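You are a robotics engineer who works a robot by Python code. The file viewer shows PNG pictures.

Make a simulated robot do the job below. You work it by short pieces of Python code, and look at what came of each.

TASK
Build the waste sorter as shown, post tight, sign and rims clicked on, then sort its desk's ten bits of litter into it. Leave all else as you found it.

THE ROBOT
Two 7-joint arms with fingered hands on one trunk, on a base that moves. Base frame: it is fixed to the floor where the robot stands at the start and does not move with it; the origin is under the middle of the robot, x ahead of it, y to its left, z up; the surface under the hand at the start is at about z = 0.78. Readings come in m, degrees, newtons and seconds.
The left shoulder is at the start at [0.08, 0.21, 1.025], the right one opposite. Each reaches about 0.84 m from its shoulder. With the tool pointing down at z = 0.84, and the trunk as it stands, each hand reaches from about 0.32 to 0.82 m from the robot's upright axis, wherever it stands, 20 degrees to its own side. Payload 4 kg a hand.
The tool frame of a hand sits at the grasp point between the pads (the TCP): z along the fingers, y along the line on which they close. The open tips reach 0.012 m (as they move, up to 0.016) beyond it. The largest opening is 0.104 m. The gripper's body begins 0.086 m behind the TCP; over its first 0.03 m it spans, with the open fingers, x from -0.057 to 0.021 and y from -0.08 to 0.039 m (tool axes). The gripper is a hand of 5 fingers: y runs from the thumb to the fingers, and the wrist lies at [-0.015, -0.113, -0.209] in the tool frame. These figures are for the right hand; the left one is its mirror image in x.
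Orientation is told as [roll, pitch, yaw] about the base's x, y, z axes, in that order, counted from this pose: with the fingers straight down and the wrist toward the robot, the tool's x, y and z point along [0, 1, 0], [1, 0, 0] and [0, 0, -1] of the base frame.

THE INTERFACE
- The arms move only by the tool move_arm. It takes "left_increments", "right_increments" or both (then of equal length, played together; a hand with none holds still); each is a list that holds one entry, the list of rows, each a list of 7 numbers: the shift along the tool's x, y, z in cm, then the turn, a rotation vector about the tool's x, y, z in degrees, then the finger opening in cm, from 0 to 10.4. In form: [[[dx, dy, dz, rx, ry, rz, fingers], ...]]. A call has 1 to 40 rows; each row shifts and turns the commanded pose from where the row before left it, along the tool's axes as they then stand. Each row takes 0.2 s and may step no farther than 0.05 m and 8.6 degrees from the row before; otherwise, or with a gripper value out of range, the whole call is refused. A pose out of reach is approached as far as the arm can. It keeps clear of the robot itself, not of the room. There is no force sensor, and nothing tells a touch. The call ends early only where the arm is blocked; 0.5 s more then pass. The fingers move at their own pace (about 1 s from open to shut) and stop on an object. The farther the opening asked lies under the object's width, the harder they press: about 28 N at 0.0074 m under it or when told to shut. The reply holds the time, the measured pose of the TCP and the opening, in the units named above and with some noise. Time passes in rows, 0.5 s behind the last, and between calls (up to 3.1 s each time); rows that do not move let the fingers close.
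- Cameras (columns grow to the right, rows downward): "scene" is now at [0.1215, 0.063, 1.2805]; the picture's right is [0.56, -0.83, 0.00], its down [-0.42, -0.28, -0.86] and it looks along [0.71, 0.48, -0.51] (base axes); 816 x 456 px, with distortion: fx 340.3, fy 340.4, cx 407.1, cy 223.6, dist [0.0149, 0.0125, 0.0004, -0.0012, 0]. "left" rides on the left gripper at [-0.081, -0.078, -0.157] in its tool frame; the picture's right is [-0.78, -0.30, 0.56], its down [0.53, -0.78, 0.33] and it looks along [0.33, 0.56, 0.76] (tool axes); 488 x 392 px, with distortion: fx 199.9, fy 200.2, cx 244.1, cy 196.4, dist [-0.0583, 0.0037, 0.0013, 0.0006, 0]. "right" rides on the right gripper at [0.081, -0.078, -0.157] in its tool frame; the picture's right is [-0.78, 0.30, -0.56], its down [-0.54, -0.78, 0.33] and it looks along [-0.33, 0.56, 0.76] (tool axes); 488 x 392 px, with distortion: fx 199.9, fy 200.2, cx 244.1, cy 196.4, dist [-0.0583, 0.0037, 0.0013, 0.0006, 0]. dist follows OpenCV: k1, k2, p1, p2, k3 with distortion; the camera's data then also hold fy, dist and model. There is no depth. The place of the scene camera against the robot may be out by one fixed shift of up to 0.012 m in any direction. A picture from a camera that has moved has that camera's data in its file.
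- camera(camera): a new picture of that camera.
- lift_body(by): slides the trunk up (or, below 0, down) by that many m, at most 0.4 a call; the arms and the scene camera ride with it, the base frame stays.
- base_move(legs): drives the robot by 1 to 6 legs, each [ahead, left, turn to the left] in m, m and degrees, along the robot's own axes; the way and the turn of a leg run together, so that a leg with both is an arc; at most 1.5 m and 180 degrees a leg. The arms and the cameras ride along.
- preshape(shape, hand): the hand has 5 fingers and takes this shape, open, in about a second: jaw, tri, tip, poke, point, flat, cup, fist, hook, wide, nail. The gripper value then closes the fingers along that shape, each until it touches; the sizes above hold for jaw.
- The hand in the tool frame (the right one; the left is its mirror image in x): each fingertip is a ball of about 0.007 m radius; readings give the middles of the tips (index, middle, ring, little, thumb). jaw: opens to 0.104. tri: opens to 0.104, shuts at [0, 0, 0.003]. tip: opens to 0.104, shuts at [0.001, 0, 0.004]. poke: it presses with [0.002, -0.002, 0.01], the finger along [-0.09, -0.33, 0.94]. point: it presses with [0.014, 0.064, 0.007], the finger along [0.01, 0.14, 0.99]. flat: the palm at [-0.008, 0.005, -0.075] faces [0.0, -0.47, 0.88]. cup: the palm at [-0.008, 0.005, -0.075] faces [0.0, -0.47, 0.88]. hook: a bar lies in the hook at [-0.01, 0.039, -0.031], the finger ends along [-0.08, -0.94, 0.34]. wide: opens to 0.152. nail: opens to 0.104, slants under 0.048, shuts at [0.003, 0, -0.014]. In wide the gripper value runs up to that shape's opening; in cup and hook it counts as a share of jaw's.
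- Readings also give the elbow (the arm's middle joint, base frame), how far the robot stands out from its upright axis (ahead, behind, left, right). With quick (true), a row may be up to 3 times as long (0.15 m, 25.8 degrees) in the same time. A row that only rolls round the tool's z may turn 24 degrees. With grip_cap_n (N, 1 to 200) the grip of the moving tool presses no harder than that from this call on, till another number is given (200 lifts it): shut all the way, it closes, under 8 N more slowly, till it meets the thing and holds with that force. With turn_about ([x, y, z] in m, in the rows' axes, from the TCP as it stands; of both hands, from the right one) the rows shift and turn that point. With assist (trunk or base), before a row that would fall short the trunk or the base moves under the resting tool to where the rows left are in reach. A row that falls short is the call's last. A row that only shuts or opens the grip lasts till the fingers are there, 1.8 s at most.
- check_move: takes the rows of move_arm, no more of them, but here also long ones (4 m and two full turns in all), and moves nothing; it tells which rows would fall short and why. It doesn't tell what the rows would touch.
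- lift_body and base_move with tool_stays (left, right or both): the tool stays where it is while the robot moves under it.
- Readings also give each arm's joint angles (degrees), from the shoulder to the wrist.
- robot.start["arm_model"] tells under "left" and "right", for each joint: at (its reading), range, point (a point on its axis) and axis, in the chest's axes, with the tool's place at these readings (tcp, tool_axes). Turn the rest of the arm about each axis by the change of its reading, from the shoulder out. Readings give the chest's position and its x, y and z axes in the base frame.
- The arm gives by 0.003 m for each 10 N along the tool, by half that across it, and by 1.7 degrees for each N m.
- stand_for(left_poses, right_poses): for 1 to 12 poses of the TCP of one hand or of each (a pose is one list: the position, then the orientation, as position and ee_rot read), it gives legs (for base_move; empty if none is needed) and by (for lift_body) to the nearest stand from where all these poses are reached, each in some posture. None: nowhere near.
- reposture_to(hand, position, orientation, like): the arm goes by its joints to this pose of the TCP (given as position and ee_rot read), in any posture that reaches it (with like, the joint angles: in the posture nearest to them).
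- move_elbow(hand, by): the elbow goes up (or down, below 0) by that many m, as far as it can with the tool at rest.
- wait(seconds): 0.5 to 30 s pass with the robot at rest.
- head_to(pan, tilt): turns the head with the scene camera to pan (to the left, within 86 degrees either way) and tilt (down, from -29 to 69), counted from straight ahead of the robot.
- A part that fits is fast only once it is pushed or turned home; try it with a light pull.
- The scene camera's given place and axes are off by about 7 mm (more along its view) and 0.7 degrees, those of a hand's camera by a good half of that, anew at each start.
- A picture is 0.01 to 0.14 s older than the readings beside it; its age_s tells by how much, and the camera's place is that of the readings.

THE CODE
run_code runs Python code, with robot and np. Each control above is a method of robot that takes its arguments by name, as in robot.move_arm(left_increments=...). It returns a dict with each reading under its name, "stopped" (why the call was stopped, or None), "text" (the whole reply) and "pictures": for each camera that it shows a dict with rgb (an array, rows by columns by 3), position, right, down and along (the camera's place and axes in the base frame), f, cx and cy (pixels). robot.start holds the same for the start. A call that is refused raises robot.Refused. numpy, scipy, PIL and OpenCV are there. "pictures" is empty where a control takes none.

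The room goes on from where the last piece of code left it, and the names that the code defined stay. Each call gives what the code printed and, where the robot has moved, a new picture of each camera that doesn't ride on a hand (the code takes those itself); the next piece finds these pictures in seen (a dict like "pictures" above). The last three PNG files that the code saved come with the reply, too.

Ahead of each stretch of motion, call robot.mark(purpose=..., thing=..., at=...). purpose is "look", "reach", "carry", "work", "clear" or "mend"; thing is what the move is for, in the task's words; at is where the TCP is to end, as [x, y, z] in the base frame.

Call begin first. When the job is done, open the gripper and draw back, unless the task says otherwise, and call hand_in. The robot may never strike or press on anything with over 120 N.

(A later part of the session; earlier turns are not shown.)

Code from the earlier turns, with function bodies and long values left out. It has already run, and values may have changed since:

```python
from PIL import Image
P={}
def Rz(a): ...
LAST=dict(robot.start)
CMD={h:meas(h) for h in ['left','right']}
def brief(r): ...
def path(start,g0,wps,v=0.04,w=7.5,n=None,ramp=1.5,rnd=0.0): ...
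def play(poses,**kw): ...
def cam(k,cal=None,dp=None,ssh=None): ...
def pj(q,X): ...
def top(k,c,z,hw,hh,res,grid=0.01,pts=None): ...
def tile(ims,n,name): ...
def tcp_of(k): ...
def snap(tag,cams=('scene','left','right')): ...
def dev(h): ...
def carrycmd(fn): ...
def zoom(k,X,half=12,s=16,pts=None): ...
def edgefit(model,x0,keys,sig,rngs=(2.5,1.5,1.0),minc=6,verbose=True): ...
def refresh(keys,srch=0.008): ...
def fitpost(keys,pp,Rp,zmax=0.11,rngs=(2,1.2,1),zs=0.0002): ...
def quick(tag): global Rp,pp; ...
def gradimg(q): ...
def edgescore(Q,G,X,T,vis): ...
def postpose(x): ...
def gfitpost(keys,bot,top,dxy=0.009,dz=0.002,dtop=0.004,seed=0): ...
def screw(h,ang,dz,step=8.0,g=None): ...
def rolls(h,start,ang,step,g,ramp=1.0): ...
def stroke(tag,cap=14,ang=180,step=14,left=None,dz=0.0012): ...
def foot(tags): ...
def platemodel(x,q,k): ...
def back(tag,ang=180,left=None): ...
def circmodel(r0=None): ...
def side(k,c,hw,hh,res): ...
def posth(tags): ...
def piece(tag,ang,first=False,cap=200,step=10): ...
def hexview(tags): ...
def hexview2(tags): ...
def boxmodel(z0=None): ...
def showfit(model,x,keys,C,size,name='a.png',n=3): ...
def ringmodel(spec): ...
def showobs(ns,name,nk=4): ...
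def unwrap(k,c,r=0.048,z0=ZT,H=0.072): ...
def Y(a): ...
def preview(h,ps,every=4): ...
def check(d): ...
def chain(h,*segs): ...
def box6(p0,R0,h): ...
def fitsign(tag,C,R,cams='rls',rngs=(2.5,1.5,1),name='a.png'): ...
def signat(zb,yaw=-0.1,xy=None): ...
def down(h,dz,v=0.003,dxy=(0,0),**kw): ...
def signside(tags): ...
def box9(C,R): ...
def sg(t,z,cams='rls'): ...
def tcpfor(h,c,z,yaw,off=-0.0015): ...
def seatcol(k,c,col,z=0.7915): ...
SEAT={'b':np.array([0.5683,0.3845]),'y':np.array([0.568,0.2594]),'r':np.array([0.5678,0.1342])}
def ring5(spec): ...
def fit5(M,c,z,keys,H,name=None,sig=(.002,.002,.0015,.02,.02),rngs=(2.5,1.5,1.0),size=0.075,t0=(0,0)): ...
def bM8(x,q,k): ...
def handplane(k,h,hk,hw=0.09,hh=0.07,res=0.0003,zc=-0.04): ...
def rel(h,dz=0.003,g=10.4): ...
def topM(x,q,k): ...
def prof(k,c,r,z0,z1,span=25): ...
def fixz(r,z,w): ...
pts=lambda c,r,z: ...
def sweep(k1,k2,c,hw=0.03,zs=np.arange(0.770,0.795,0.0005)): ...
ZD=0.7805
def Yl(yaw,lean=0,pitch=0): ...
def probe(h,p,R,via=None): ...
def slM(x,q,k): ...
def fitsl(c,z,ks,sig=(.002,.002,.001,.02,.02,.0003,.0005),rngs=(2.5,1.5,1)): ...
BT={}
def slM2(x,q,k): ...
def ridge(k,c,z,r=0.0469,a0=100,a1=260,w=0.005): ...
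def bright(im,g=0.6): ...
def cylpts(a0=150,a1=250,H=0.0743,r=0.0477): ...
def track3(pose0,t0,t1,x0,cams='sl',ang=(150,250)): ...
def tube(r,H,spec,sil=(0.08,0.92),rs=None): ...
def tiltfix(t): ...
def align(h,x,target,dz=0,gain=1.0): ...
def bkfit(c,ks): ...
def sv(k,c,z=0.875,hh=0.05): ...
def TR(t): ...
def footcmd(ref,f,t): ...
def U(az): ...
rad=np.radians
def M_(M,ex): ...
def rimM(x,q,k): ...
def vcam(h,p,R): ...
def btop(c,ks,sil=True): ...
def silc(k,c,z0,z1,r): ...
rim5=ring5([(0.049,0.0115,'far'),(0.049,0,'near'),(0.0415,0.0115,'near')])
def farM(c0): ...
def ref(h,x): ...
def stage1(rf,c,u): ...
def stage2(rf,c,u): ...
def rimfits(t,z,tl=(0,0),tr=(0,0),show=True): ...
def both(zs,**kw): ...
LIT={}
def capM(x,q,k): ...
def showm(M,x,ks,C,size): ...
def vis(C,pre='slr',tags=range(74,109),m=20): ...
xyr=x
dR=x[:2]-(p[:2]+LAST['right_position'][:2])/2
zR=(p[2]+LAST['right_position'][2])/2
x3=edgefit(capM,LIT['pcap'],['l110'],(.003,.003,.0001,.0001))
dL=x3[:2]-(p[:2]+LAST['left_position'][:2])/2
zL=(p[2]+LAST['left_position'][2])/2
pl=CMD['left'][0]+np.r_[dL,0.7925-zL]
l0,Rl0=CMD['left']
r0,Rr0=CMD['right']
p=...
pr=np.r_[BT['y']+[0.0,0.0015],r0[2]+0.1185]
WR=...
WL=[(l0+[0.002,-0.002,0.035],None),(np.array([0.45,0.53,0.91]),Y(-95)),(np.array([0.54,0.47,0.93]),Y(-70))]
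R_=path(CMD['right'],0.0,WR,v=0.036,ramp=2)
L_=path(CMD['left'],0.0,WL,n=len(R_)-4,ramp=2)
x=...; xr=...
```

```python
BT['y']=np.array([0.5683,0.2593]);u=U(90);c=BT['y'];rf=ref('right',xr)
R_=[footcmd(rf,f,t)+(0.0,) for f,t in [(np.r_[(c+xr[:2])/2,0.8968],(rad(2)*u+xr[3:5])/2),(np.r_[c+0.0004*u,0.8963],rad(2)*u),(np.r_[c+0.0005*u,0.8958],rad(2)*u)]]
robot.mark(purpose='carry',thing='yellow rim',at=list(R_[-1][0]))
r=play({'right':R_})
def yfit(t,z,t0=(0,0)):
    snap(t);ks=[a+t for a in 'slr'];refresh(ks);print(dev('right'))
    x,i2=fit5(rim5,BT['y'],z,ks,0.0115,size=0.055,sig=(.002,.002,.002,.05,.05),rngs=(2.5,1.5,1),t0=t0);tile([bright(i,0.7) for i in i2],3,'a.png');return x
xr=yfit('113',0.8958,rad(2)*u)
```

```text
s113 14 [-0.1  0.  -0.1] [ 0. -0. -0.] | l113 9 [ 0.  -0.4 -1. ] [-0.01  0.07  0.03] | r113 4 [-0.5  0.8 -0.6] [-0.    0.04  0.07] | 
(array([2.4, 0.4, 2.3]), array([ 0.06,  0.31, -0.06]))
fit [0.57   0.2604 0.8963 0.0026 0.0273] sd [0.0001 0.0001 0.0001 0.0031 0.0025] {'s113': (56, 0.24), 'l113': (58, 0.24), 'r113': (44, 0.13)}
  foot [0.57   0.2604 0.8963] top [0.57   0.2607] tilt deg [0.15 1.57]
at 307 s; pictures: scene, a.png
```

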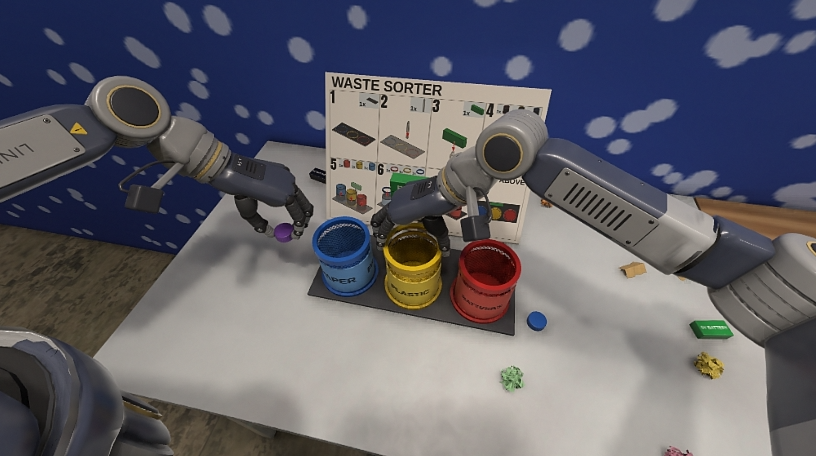

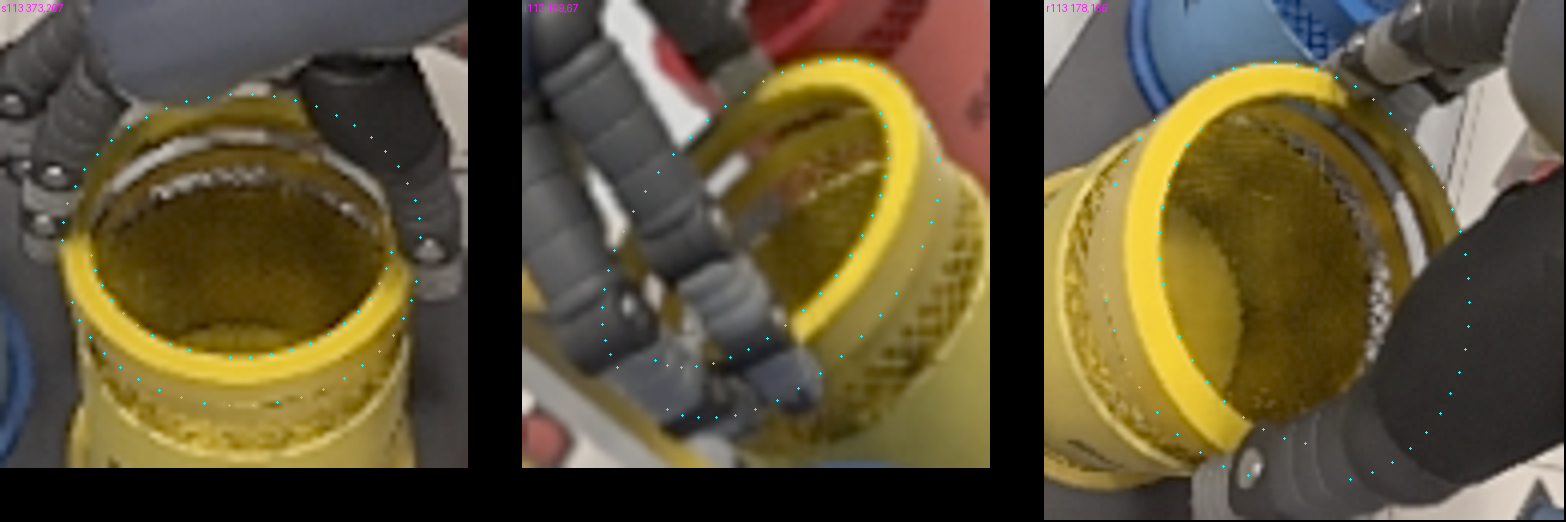

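```python
robot.mark(purpose='carry',thing='yellow rim',at=list(CMD['right'][0]-[0,0,0.009]))
rf=ref('right',xr);r=play({'right':[footcmd(rf,np.r_[c+0.0005*u,0.8953],rad(2)*u)+(0.0,)]})
xr=yfit('114',0.8953,rad(2)*u)
if abs(xr[0]-c[0])<0.0009:
    r=play({'right':stage2(ref('right',xr),c,u)});xr=yfit('115',0.8875)
```

```text
s114 14 [-0.1  0.  -0. ] [ 0. -0. -0.] | l114 9 [ 0.  -0.3 -1. ] [-0.01  0.08  0.03] | r114 3 [ 0.3 -0.1  0.1] [ 0.03 -0.01 -0.06] | 
(array([1. , 2.2, 0.7]), array([-0.08,  0.36, -0.  ]))
fit [ 0.5678  0.2599  0.8953 -0.0007  0.042 ] sd [0.0001 0.0001 0.0001 0.0032 0.0025] {'s114': (55, 0.14), 'l114': (58, 0.22), 'r114': (43, 0.13)}
  foot [0.5678 0.2599 0.8953] top [0.5678 0.2604] tilt deg [-0.04  2.41]
s115 15 [-0.1  0.1 -0.1] [-0. -0. -0.] | l115 9 [ 0.1 -0.3 -1. ] [-0.01  0.07  0.03] | r115 3 [ 0.1 -0.   0.1] [ 0.02 -0.01 -0.03] | 
(array([1.9, 0.2, 2.2]), array([-0.16,  0.03,  0.01]))
fit [ 0.5691  0.2579  0.8876 -0.0026 -0.0012] sd [0.0001 0.0001 0.0001 0.0034 0.0026] {'s115': (53, 0.14), 'l115': (55, 0.19), 'r115': (43, 0.14)}
  foot [0.5691 0.2579 0.8876] top [0.5691 0.2579] tilt deg [-0.15 -0.07]
at 309 s; pictures: scene, a.png
```

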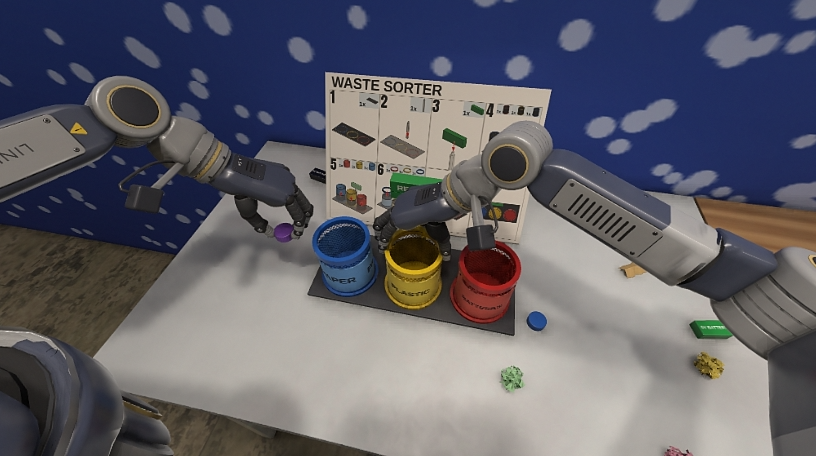

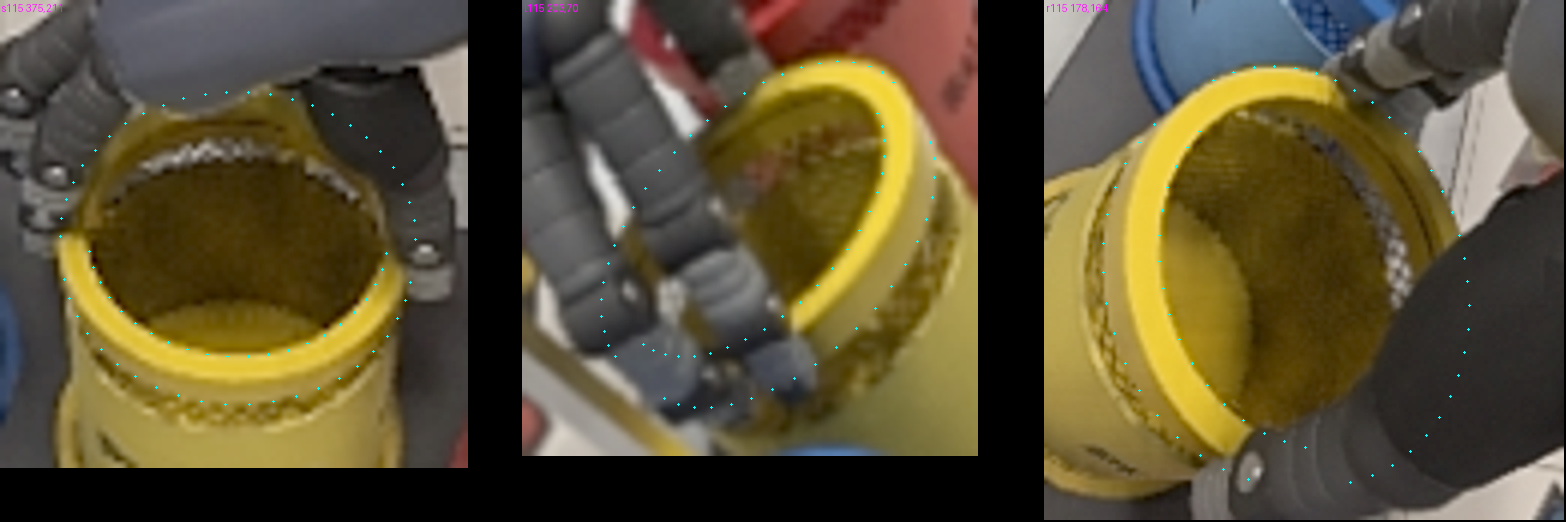

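```python
rfR=ref('right',xr)
def one(zs,xy=(0.5686,0.2582),**kw):
    r=play({'right':[footcmd(rfR,np.r_[xy,z],np.zeros(2))+(0.0,) for z in zs]},**kw);print(r['t'],r['stopped'],r['chest position'],r['right_opening']);return r
robot.mark(purpose='work',thing='yellow rim',at=list(CMD['right'][0]-[0,0,0.003]))
one([0.885,0.882,0.8785,0.875,0.8725],xy=(0.5686,0.2578),grip_cap_n=24);x1=yfit('116',0.885)
one([0.877,0.882,0.8855,0.888],xy=(0.5686,0.2588));x2=yfit('117',0.888)
tile([sv(c+t,BT['y'],0.87,0.06) for t in ['115','116','117'] for c in 'l']+[sv(c+t,BT['y'],0.85,0.06) for t in ['115','116','117'] for c in 's'],3,'b.png')
for t in ['115','116','117']: prof('s'+t,SEAT['y'],0.048,0.778,0.806);prof('s'+t,SEAT['y'],0.048,0.862,0.90)
```

```text
310.1 None [0.1276, 0.1827, 1.1353] 0.0905
s116 16 [-0.1  0.  -0.1] [-0. -0. -0.] | l116 9 [0.2 0.6 0.5] [-0.01 -0.06  0.04] | r116 4 [0.4 0.5 0.3] [ 0.01 -0.03 -0.02] | 
(array([ 1.3,  2.2, 12.7]), array([ 0.39, -0.44, -0.1 ]))
fit [0.5685 0.2591 0.8858 0.0041 0.001 ] sd [0.0001 0.0001 0.0001 0.0033 0.0026] {'s116': (57, 0.24), 'l116': (53, 0.25), 'r116': (44, 0.16)}
  foot [0.5685 0.2591 0.8858] top [0.5685 0.2591] tilt deg [0.23 0.06]
311.2 None [0.1284, 0.1839, 1.1348] 0.0909
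s117 15 [-0.1  0.1 -0.1] [-0.  0. -0.] | l117 9 [ 0.1 -0.1  0.3] [ 0.01 -0.04 -0.  ] | r117 3 [ 0.   0.1 -0.2] [-0.02  0.02  0.  ] | 
(array([0.9, 2.2, 1.6]), array([-0.2 , -0.18, -0.08]))
fit [0.5672 0.2597 0.8872 0.02   0.0023] sd [0.0001 0.0001 0.0001 0.0036 0.0027] {'s117': (53, 0.14), 'l117': (58, 0.25), 'r117': (44, 0.11)}
  foot [0.5672 0.2597 0.8872] top [0.5674 0.2597] tilt deg [1.15 0.13]
s115 az -169 el 63 [(0.7808, 13.699999809265137), (0.7908, -16.899999618530273), (0.7962, 8.5), (0.8052, 2.200000047683716)]
s115 az -169 el 59 [(0.8706, 3.5999999046325684), (0.8756, -11.199999809265137), (0.8826, -3.4000000953674316), (0.887, 9.899999618530273), (0.8932, -2.5999999046325684), (0.899, 14.600000381469727)]
s116 az -169 el 63 [(0.7808, 14.899999618530273), (0.7912, -12.899999618530273), (0.7968, 7.400000095367432), (0.805, 2.4000000953674316)]
s116 az -169 el 59 [(0.8706, 6.699999809265137), (0.8752, -16.299999237060547), (0.884, 10.100000381469727), (0.8914, -3.4000000953674316), (0.896, 15.600000381469727)]
s117 az -169 el 63 [(0.7808, 14.5), (0.7906, -14.899999618530273), (0.796, 7.800000190734863), (0.8004, -1.5), (0.8048, 1.899999976158142)]
s117 az -169 el 59 [(0.872, 3.299999952316284), (0.8764, -12.699999809265137), (0.8852, 12.399999618530273), (0.8894, -2.0), (0.8932, -3.700000047683716), (0.8972, 17.299999237060547)]
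at 311 s; pictures: scene, a.png, b.png
```

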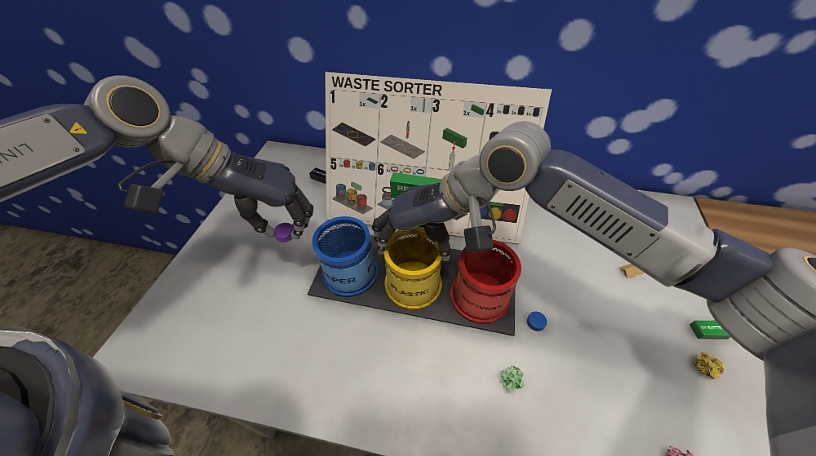

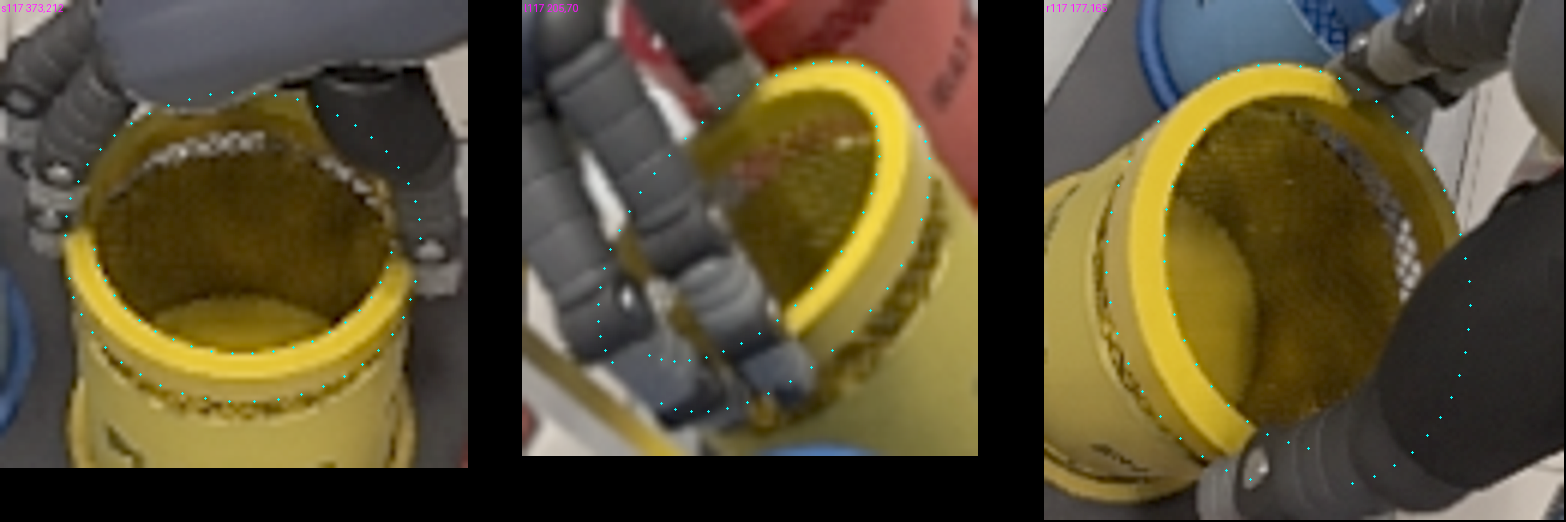

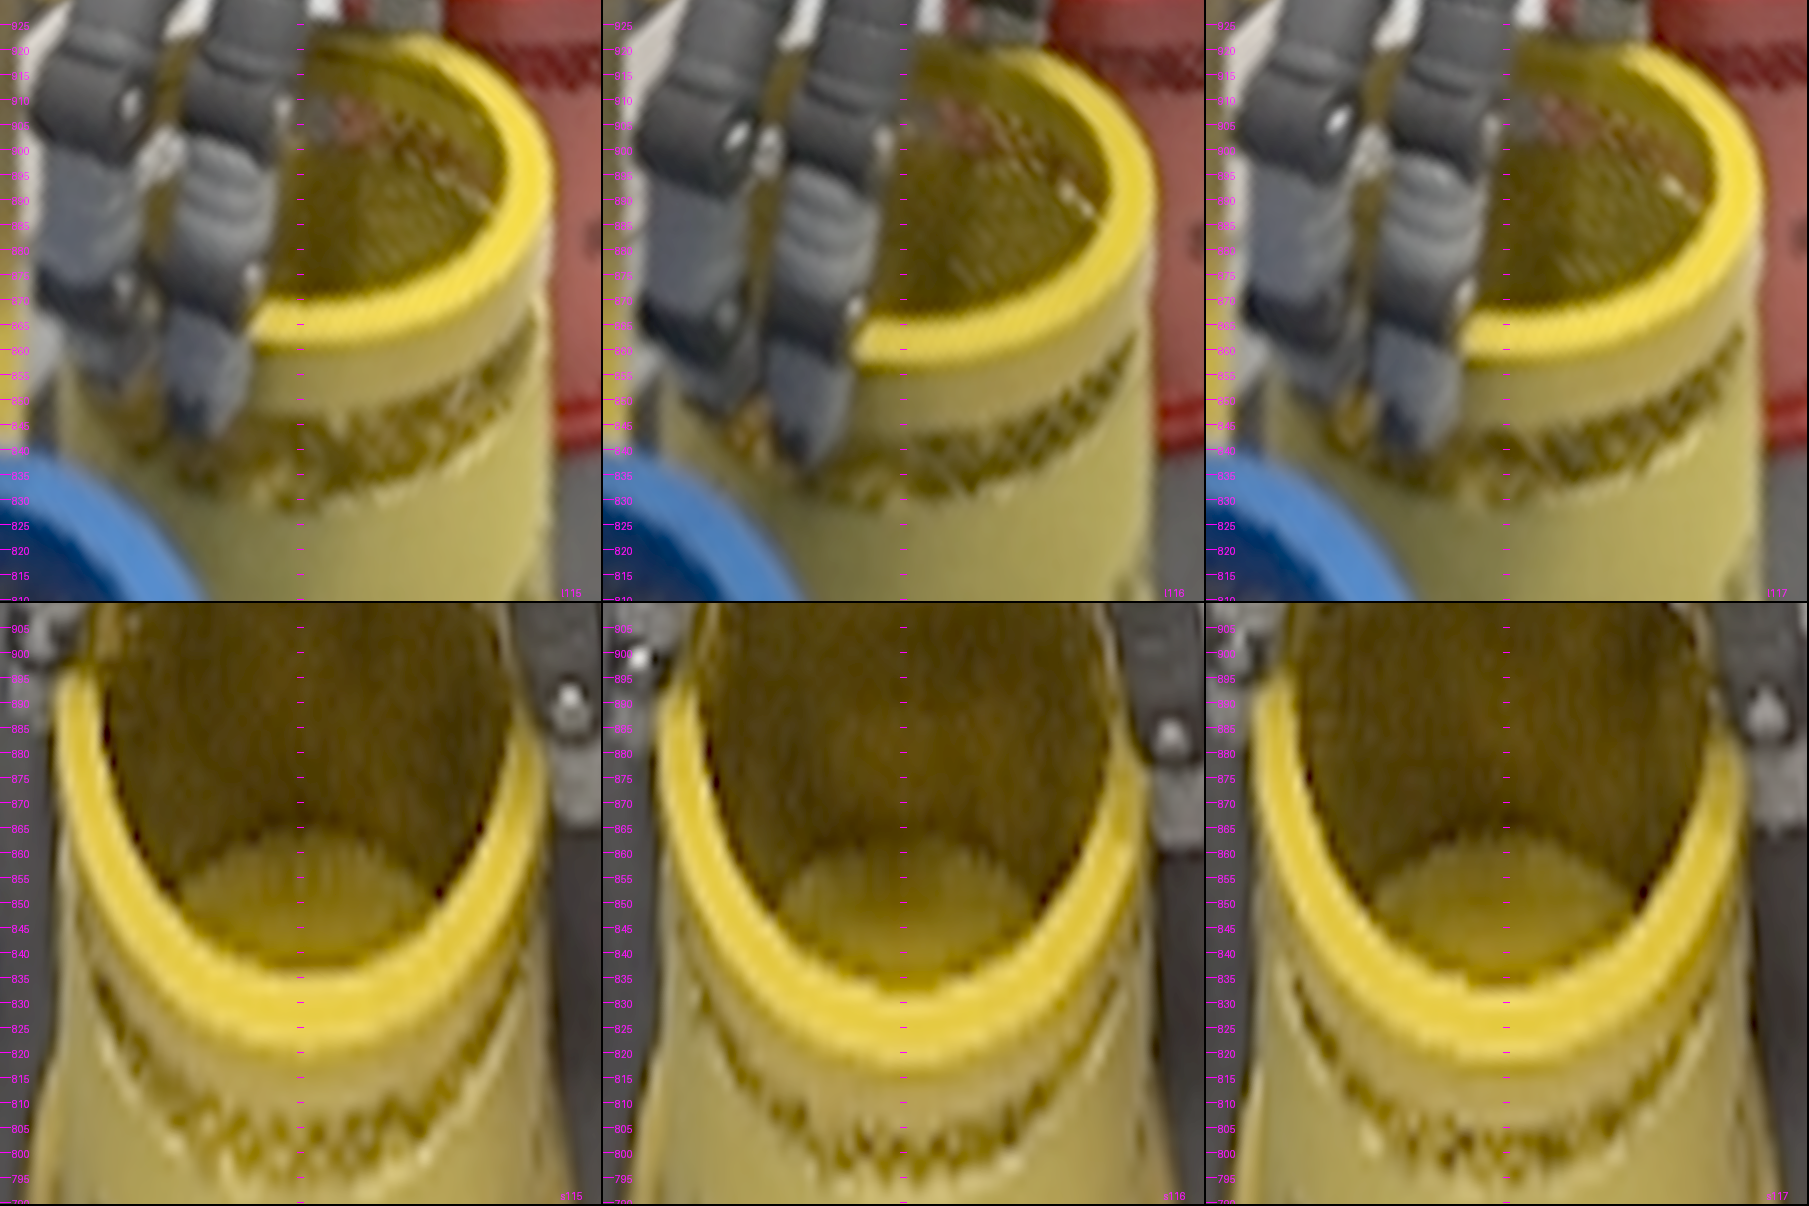

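```python
def batM(x,q,k):
    return box6(np.array([x[0],x[1],ZD+x[5]]),Rz(x[2]),[x[3],x[4],x[5]])(np.zeros(6),q,k)
tile([top('s110',(0.58,-0.248),0.797,0.04,0.04,0.0002),top('r75',(0.58,-0.248),0.797,0.04,0.04,0.0002),top('l106',(0.824,0.553),0.797,0.04,0.04,0.0002),top('l77',(0.824,0.553),0.797,0.04,0.04,0.0002),top('s110',(0.824,0.553),0.797,0.04,0.04,0.0002),top('l112',(0.824,0.553),0.797,0.04,0.04,0.0002)],3,'a.png')
```

```text
at 311 s; pictures: a.png
```

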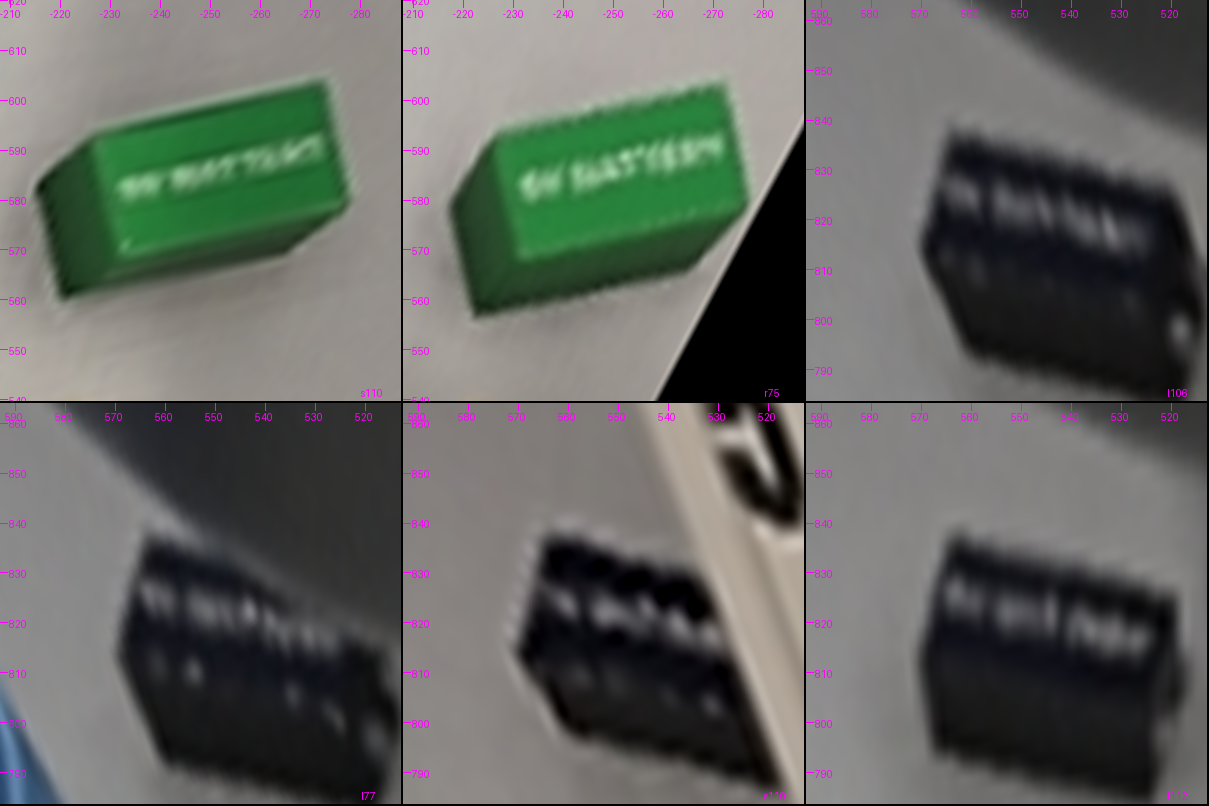

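```python
xg=edgefit(batM,[0.586,-0.252,12,0.013,0.0235,0.0085],['s110','r75','r74','s115'],(.002,.002,3,.0005,.0005,.0005),rngs=(2,1.5,1));LIT['gbat']=xg
xk=edgefit(batM,[0.8195,0.5445,-15,0.013,0.0235,0.0085],['l106','l112','l77','s110'],(.002,.002,3,.0003,.0003,.0003),rngs=(2,1.5,1));LIT['kbat']=xk
R0=[footcmd(rfR,np.r_[0.5686,0.2585,0.8848],np.zeros(2))+(g,) for g in (0.0,10.4)];r1=R0[-1][0]
pr=np.r_[xg[:2]+[0.001,0.001],0.822]
R1=path(R0[-1][:2],10.4,[(r1+[-0.003,0,0.045],None,10.4),(np.array([0.555,0.10,0.945]),Y(72),8),(np.array([0.58,-0.16,0.90]),Y(26),4.6),(pr+[0,0.004,0.025],Y(xg[2]),4.4),(pr,Y(xg[2]),4.4)],v=0.04,ramp=2)
pl=np.r_[BT['y']+[0.0,0.002],0.894]
L1=[CMD['left']+(0.0,)]*5;L1+=path(CMD['left'],0.0,[(np.array([0.55,0.36,0.935]),Y(-84)),(pl+[-0.002,0.004,0.028],Y(-90)),(pl,Y(-90))],n=len(R1)-5,ramp=2)
if check({'left':[L1[0]]*2+L1,'right':R0+R1}):
    for a,b in zip(L1,R1): print(np.round(a[0],3),np.round(b[0],3),round(a[0][1]-b[0][1],3))
```

```text
fit [ 0.5866 -0.2527 12.8151  0.0129  0.0237  0.0079] sd [0.0001 0.0001 0.1593 0.     0.0001 0.0001] {'s110': (75, 0.11), 'r75': (71, 0.12), 'r74': (76, 0.12), 's115': (75, 0.13)}
fit [  0.8199   0.5445 -13.9578   0.0118   0.0236   0.0084] sd [0.0002 0.0001 0.3217 0.0001 0.0001 0.0001] {'l106': (70, 0.13), 'l112': (76, 0.13), 'l77': (69, 0.15), 's110': (76, 0.13)}
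20 every row is in reach
[0.54 0.47 0.93] [0.566 0.257 0.903] 0.213
[0.54 0.47 0.93] [0.565 0.257 0.931] 0.213
[0.54 0.47 0.93] [0.56  0.234 0.942] 0.236
[0.54 0.47 0.93] [0.558 0.196 0.944] 0.274
[0.54 0.47 0.93] [0.556 0.159 0.945] 0.311
[0.54  0.465 0.931] [0.555 0.121 0.945] 0.344
[0.541 0.449 0.932] [0.555 0.083 0.945] 0.366
[0.543 0.427 0.934] [0.557 0.045 0.942] 0.382
[0.545 0.406 0.935] [0.56  0.007 0.938] 0.399
[0.547 0.384 0.935] [ 0.564 -0.03   0.932] 0.414
[0.55  0.363 0.935] [ 0.569 -0.067  0.925] 0.43
[0.552 0.341 0.935] [ 0.574 -0.104  0.916] 0.445
[0.556 0.32  0.933] [ 0.578 -0.14   0.906] 0.46
[0.559 0.299 0.931] [ 0.581 -0.176  0.895] 0.475
[0.563 0.278 0.928] [ 0.585 -0.211  0.88 ] 0.489
[0.567 0.263 0.915] [ 0.587 -0.241  0.858] 0.505
[0.568 0.261 0.899] [ 0.588 -0.251  0.831] 0.512
[0.568 0.261 0.894] [ 0.588 -0.252  0.822] 0.513
at 311 s; pictures: scene
```

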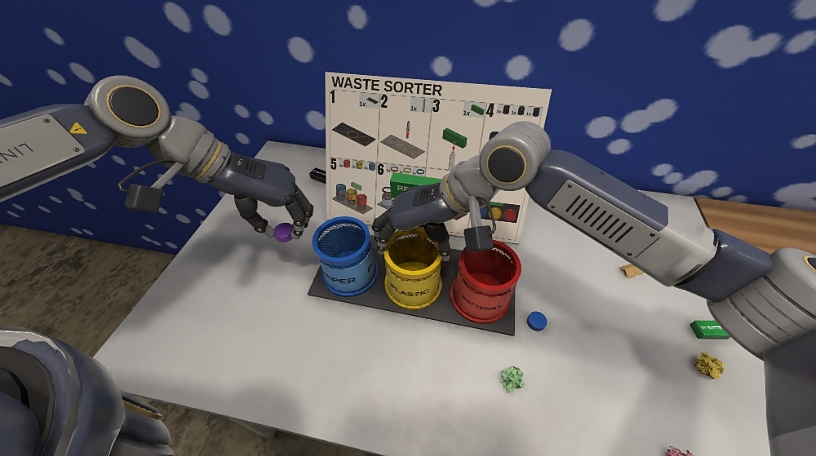

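```python
robot.mark(purpose='clear',thing='yellow rim',at=list(r1))
play({'right':R0})
robot.mark(purpose='carry',thing='purple cap (left); right hand reaches for the green battery',at=list(pl))
r=play({'left':L1,'right':R1});brief(r)
snap('118');refresh(['s118']);print(dev('left'),dev('right'),r['right_fingertips'])
x=edgefit(batM,xg,['r118'],(.002,.002,3,.0001,.0001,.0001),rngs=(3,2,1));p,R=tcp_of('r118');print(x[:2]-p[:2],p)
tile([P['l118']['rgb'],P['r118']['rgb']],2,'a.png')
```

```text
t 321.3 stopped None | base [0.122, 0.1818, -0.4] chest z 1.1354
  left [0.5674, 0.2593, 0.8942] [0.2, 0.4, -89.9] open 0.0224 tri q [44.2, 93.3, -99.6, 95.2, -59.8, 53.4, 129.3] elb [0.4065, 0.6132, 1.1582]
  right [0.5875, -0.2517, 0.8235] [-0.1, 0.1, 12.6] open 0.0448 tri q [90.5, 59.7, -81.2, 91.2, 70.6, -62.8, -18.8] elb [0.1815, -0.2858, 0.9822]
  * left joints allow a turn about the tool's z of [260.0, -20.0]
  * right joints allow a turn about the tool's z of [180.0, -150.0]
s118 16 [-0.2 -0.  -0. ] [-0.  0. -0.] | 
(array([-2.1, -1.9, -0.9]), array([ 0.45, -0.13,  0.03])) (array([0.3, 0.2, 3.2]), array([-0.16,  0.05, -0.21])) [[0.0099, 0.03, 0.004], [-0.0088, 0.0294, 0.0037], [-0.0253, -0.008, -0.0551], [-0.0362, -0.0073, -0.0624], [0.0, -0.0299, 0.0027]]
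fit [ 0.5865 -0.2523 12.4664  0.0129  0.0237  0.008 ] sd [0.0001 0.0001 0.2535 0.0001 0.0001 0.0001] {'r118': (65, 0.07)}
[-0.0014 -0.0008] [ 0.5879 -0.2515  0.8252]
at 321 s; pictures: scene, a.png
```

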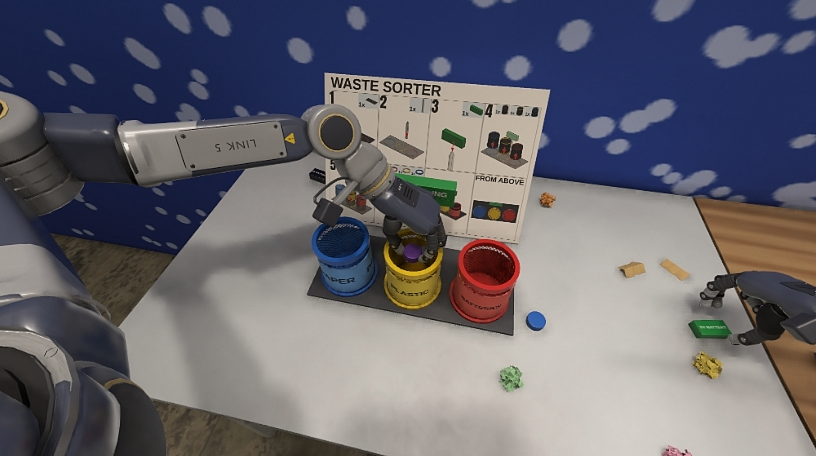

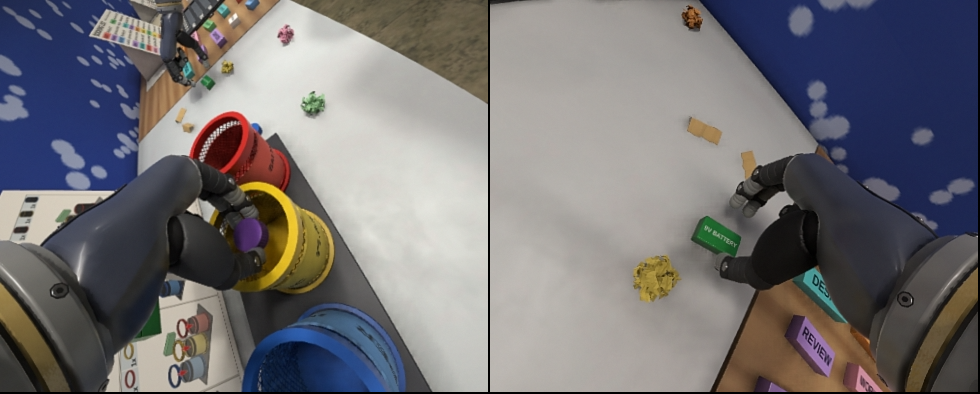

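```python
pr=CMD['right'][0]+[-0.0012,-0.0008,0.793-0.8243];l0,Rl0=CMD['left']
R0=chain('right',([(pr,None)],dict(n=4)),0.0);L0=[(l0,Rl0,0.0)]*4+[(l0,Rl0,3.9)]
pd=np.r_[BT['r']+[0.0,0.0005],0.893]
R1=path(R0[-1][:2],0.0,[(pr+[0,0.004,0.04],None),(np.array([0.578,-0.03,0.925]),Y(35)),(pd+[0,-0.02,0.038],Y(50)),(pd+[0,0,0.014],Y(50)),(pd,Y(50))],v=0.036,ramp=2)
pl=np.r_[xk[:2]+[0.001,0.002],0.822]
L1=path((l0,Rl0),3.9,[(l0+[-0.002,0,0.045],None),(np.array([0.56,0.40,0.95]),Y(-75)),(np.array([0.66,0.54,0.925]),Y(-42),4.4),(pl+[-0.012,0.006,0.03],Y(-16)),(pl,Y(-14))],v=0.04,ramp=2)
print(len(R1),len(L1));n=max(len(R1),len(L1))
if check({'left':L0+L1,'right':R0+R1}):
    preview('left',L1,5)
    print([round(a[0][1]-b[0][1],2) for a,b in zip(L1,R1)])
print(check({'left':L0+L1+path(L1[-1][:2],4.4,[(pl-[0,0,0.03],None)],n=3)}))
```

```text
16 17
22 every row is in reach
  l [0.568 0.261 0.904] [ 44.  94. -98.  94. -58.  55. 129.] 0.0 elb [0.41 0.61 1.16] wr [0.58 0.37 1.11]
  l [0.56  0.403 0.95 ] [ 70.  98. -92.  98. -53.  62. 126.] 0.0 elb [0.29 0.68 1.18] wr [0.54 0.52 1.16]
  l [0.667 0.541 0.923] [ 68.  96. -99.  75. -57.  54. 135.] 0.0 elb [0.3  0.67 1.17] wr [0.59 0.63 1.13]
  l [0.818 0.549 0.831] [  40.   86. -108.   38.  -62.   41.  154.] 0.0 elb [0.42 0.6  1.12] wr [0.71 0.59 1.04]
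  l [0.821 0.547 0.822] [  39.   85. -109.   37.  -62.   40.  154.] 0.0 elb [0.43 0.59 1.11] wr [0.71 0.59 1.03]
[np.float64(0.51), np.float64(0.51), np.float64(0.52), np.float64(0.53), np.float64(0.54), np.float64(0.55), np.float64(0.55), np.float64(0.55), np.float64(0.55), np.float64(0.54), np.float64(0.52), np.float64(0.49), np.float64(0.46), np.float64(0.43), np.float64(0.42), np.float64(0.41)]
25 every row is in reach
True
at 321 s; pictures: scene
```

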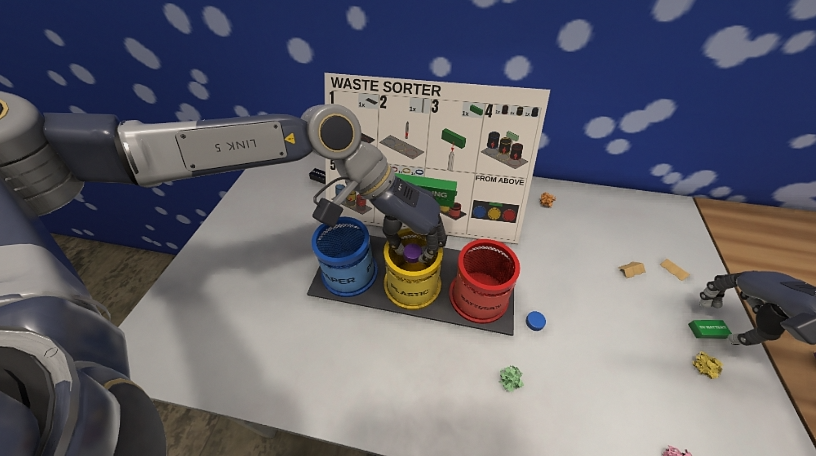

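```python
robot.mark(purpose='reach',thing='green battery (right); left hand drops the purple cap',at=list(pr))
r=play({'left':L0,'right':R0},grip_cap_n=12);print(r['right_position'],r['right_opening'],r['left_opening'])
snap('119')
if 0.018<r['right_opening']<0.031:
    robot.mark(purpose='carry',thing='green battery (right); left hand reaches for the black battery',at=list(pd))
    r=play({'left':L1,'right':R1});brief(r)
    snap('120');refresh(['s120']);print(dev('left'),dev('right'))
    x=edgefit(batM,xk,['l120'],(.002,.002,3,.0001,.0001,.0001),rngs=(3,2,1));p,R=tcp_of('l120');print(x[:2]-p[:2],p)
    tile([P['l119']['rgb'],P['l120']['rgb'],P['r120']['rgb']],3,'a.png')
```

```text
[0.5864, -0.2521, 0.7937] 0.0185 0.0376
t 328.7 stopped None | base [0.122, 0.1818, -0.4] chest z 1.1367
  left [0.8211, 0.544, 0.8253] [0.2, 0.2, -14.2] open 0.0435 tri q [40.5, 85.6, -108.9, 39.9, -63.8, 39.5, 156.3] elb [0.4222, 0.6023, 1.1209]
  right [0.5677, 0.1339, 0.8944] [-0.1, 0.2, 49.8] open 0.0185 tri q [42.5, 69.4, -82.8, 111.0, 62.9, -67.9, 15.8] elb [0.3987, -0.2345, 1.0268]
  * left joints allow a turn about the tool's z of [30.0, -10.0]
  * right joints allow a turn about the tool's z of [150.0, -180.0]
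s120 18 [-0.1  0.1 -0.1] [ 0. -0. -0.] | 
(array([ 0. , -0.3,  3.1]), array([ 0.16,  0.13, -0.21])) (array([-0.5,  0.3,  0.5]), array([-0.19,  0.08, -0.28]))
fit [  0.8196   0.5446 -16.2129   0.0121   0.0237   0.0085] sd [0.0001 0.0001 0.309  0.0001 0.0001 0.0001] {'l120': (73, 0.34)}
[-0.0013 -0.0015] [0.8209 0.5462 0.8251]
at 329 s; pictures: scene, a.png
```

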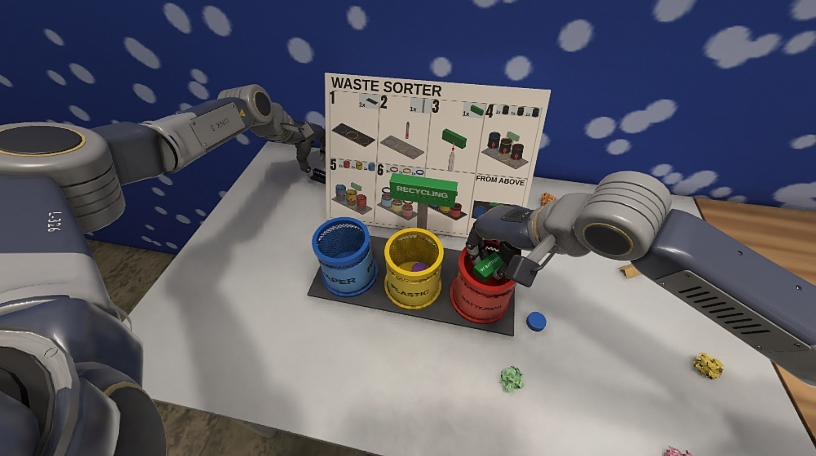

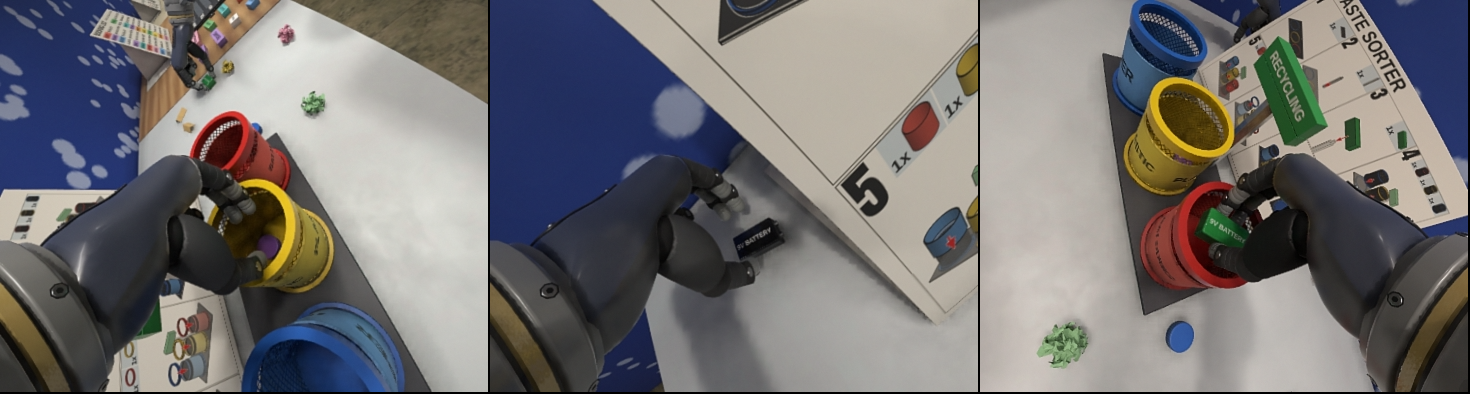

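```python
snap('121')
Image.fromarray(P['s121']['rgb']).resize((1632,912),Image.LANCZOS).save('a.png')
c=(0.695,-0.195)
ks=['s110','s115','s118','s121','r118','r109','r110','r97']
tile([top(k,c,ZD+0.006,0.075,0.05,0.00035) for k in ks],4,'b.png')
print({k:cam(k)['position'].round(3) for k in ks})
```

```text
{'s110': array([0.242, 0.196, 1.358]), 's115': array([0.243, 0.197, 1.358]), 's118': array([0.242, 0.195, 1.359]), 's121': array([0.244, 0.197, 1.359]), 'r118': array([ 0.493, -0.189,  0.977]), 'r109': array([ 0.792, -0.145,  1.034]), 'r110': array([ 0.791, -0.145,  0.964]), 'r97': array([ 0.55 , -0.091,  0.943])}
at 329 s; pictures: a.png, b.png
```

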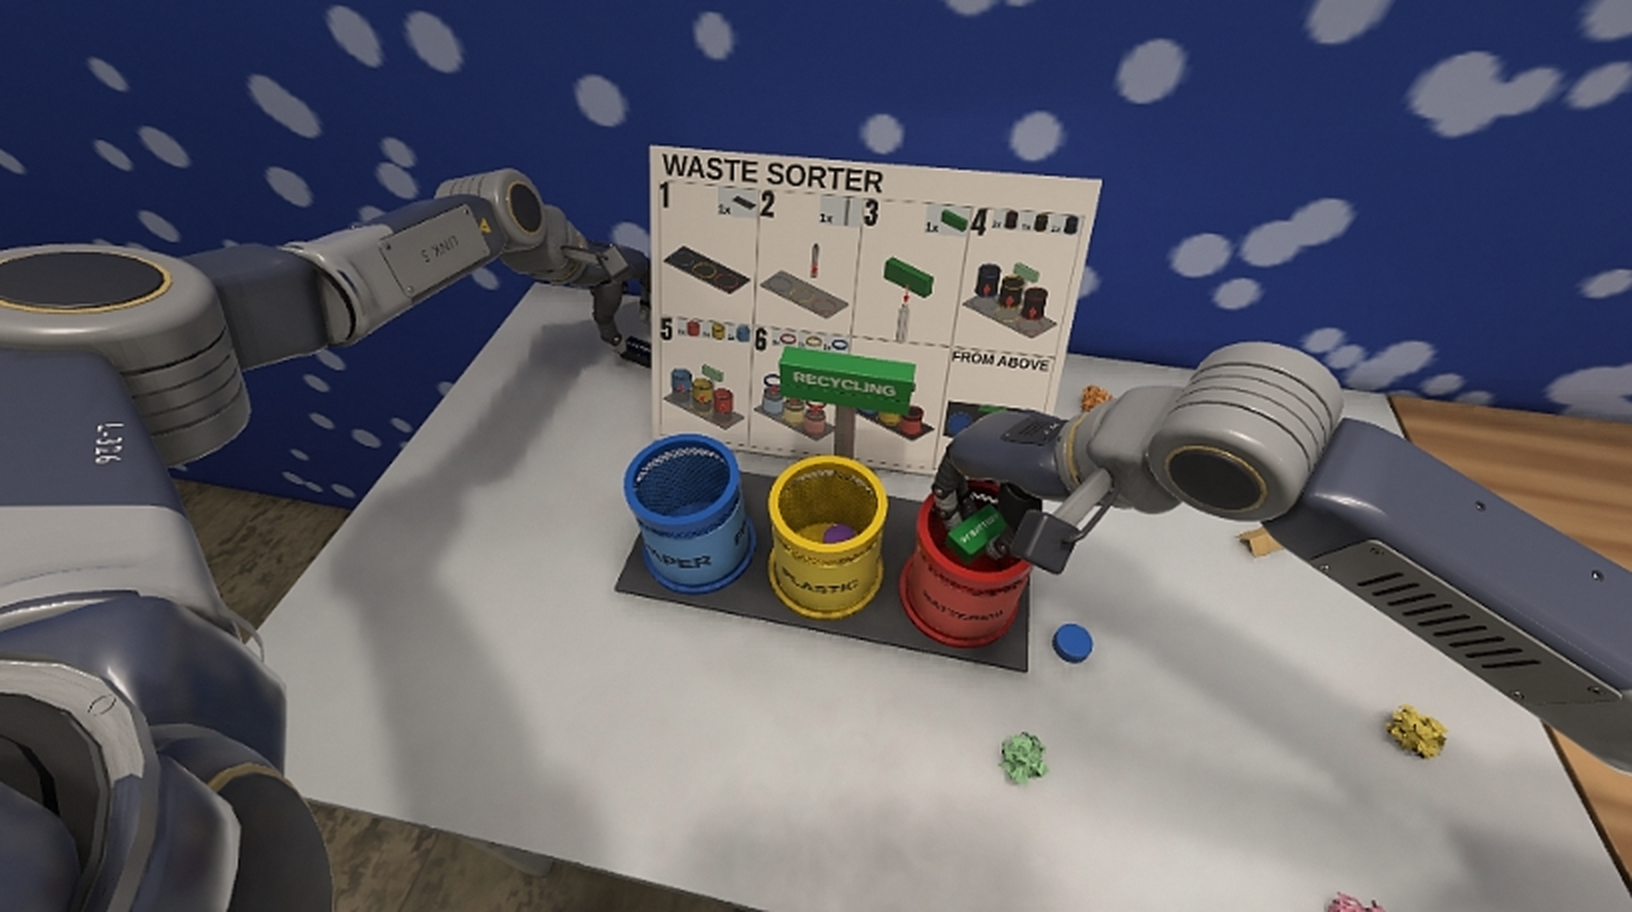

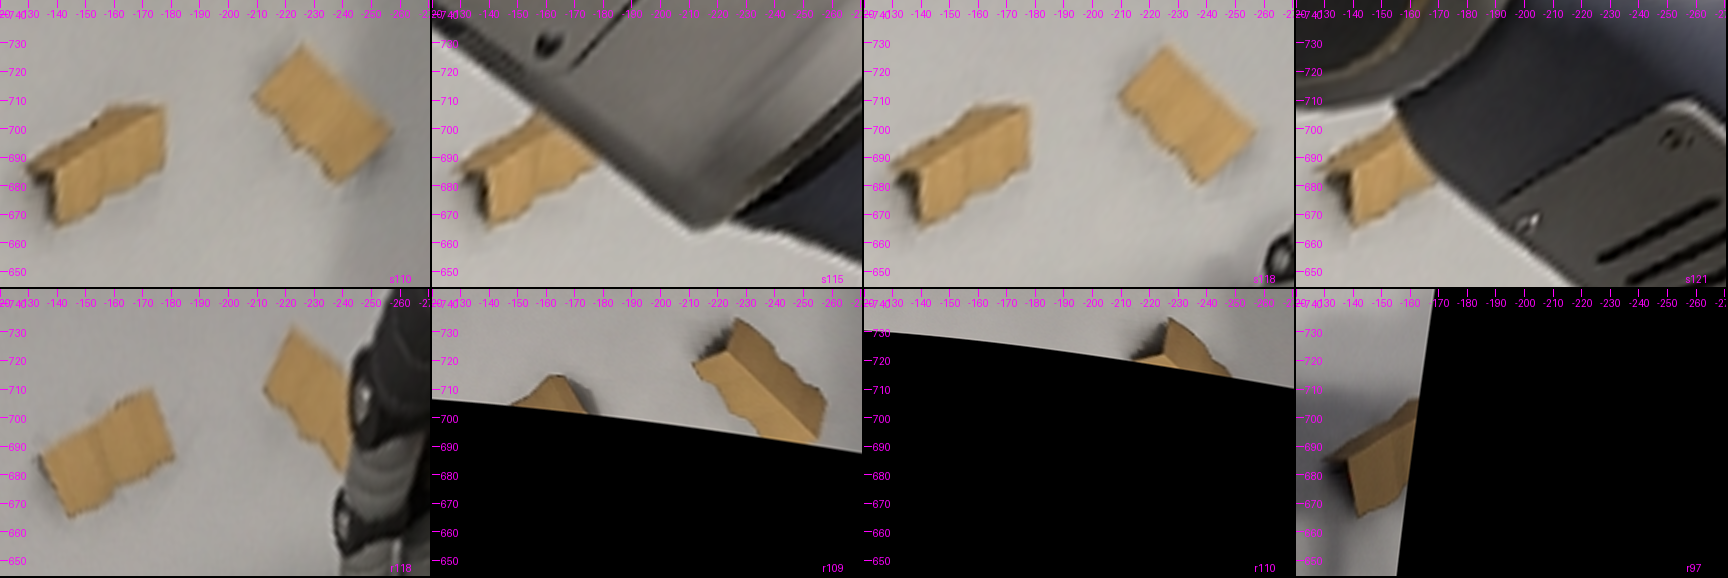

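```python
def tentV(x):
    c=np.array([x[0],x[1],ZD]);a=np.radians(x[2]);e=np.array([np.cos(a),np.sin(a),0]);n=np.array([-np.sin(a),np.cos(a),0]);z=np.array([0,0,1.])
    L,W,H=x[3:6]
    return dict(r0=c-L*e+H*z,r1=c+L*e+H*z,a0=c-L*e+W*n,a1=c+L*e+W*n,b0=c-L*e-W*n,b1=c+L*e-W*n)
def tentP(x,n=10):
    V=tentV(x);X=[];T=[]
    for i,j in [('r0','r1'),('a0','a1'),('b0','b1'),('r0','a0'),('r0','b0'),('r1','a1'),('r1','b1')]:
        for t in np.linspace(.1,.9,n): X.append(V[i]+(V[j]-V[i])*t);T.append((V[j]-V[i])/np.linalg.norm(V[j]-V[i]))
    return np.array(X),np.array(T)
c1=np.array([0.688,-0.157,-62,0.0205,0.011,0.012]);c2=np.array([0.709,-0.233,45,0.021,0.011,0.012])
for c in (c1,c2):
    C=np.array([c[0],c[1],ZD+.006]);out=[]
    for k in P:
        if k[0]!='s' and k[1:].isdigit():
            q=cam(k);d=C-q['position']
            if d@q['along']>0.35*np.linalg.norm(d):
                u,v=pj(q,C)[0]
                if 10<u<478 and 10<v<382 and np.linalg.norm(d)<0.42:
                    px=q['rgb'][int(v),int(u)].astype(int)
                    if px[0]-px[2]>30: out.append((k,round(float(np.linalg.norm(d)),2),q['position'].round(2).tolist()))
    print(out)
```

```text
[('r60', 0.29, [0.68, -0.0, 1.03]), ('r61', 0.24, [0.68, 0.0, 0.96]), ('r75', 0.41, [0.37, -0.08, 1.03]), ('r95', 0.24, [0.55, -0.09, 0.97]), ('r118', 0.27, [0.49, -0.19, 0.98]), ('r119', 0.25, [0.49, -0.19, 0.95])]
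[('r60', 0.34, [0.68, -0.0, 1.03]), ('r61', 0.29, [0.68, 0.0, 0.96]), ('r109', 0.28, [0.79, -0.15, 1.03]), ('r118', 0.29, [0.49, -0.19, 0.98]), ('r119', 0.27, [0.49, -0.19, 0.95])]
at 329 s; pictures: none, as the robot has not moved
```

```python
def showt(c,ks,half_m=0.036,px=440):
    ims=[]
    for k in ks:
        q=cam(k);C=np.array([c[0],c[1],ZD+.006]);h=int(half_m/np.linalg.norm(C-q['position'])*q['f']*1.15)
        s=max(1,px//(2*h));im=zoom(k,C,h,s,tentP(c,6)[0]);ims.append(np.array(Image.fromarray(im).resize((px,px))))
    return ims
tile(showt(c1,['r60','r61','r95','r119'])+showt(c1,['s110','s118','r118','r75']),4,'a.png')
tile(showt(c2,['r60','r61','r109','r119'])+showt(c2,['s110','s118','r118','r110']),4,'b.png')
```

```text
at 329 s; pictures: a.png, b.png
```

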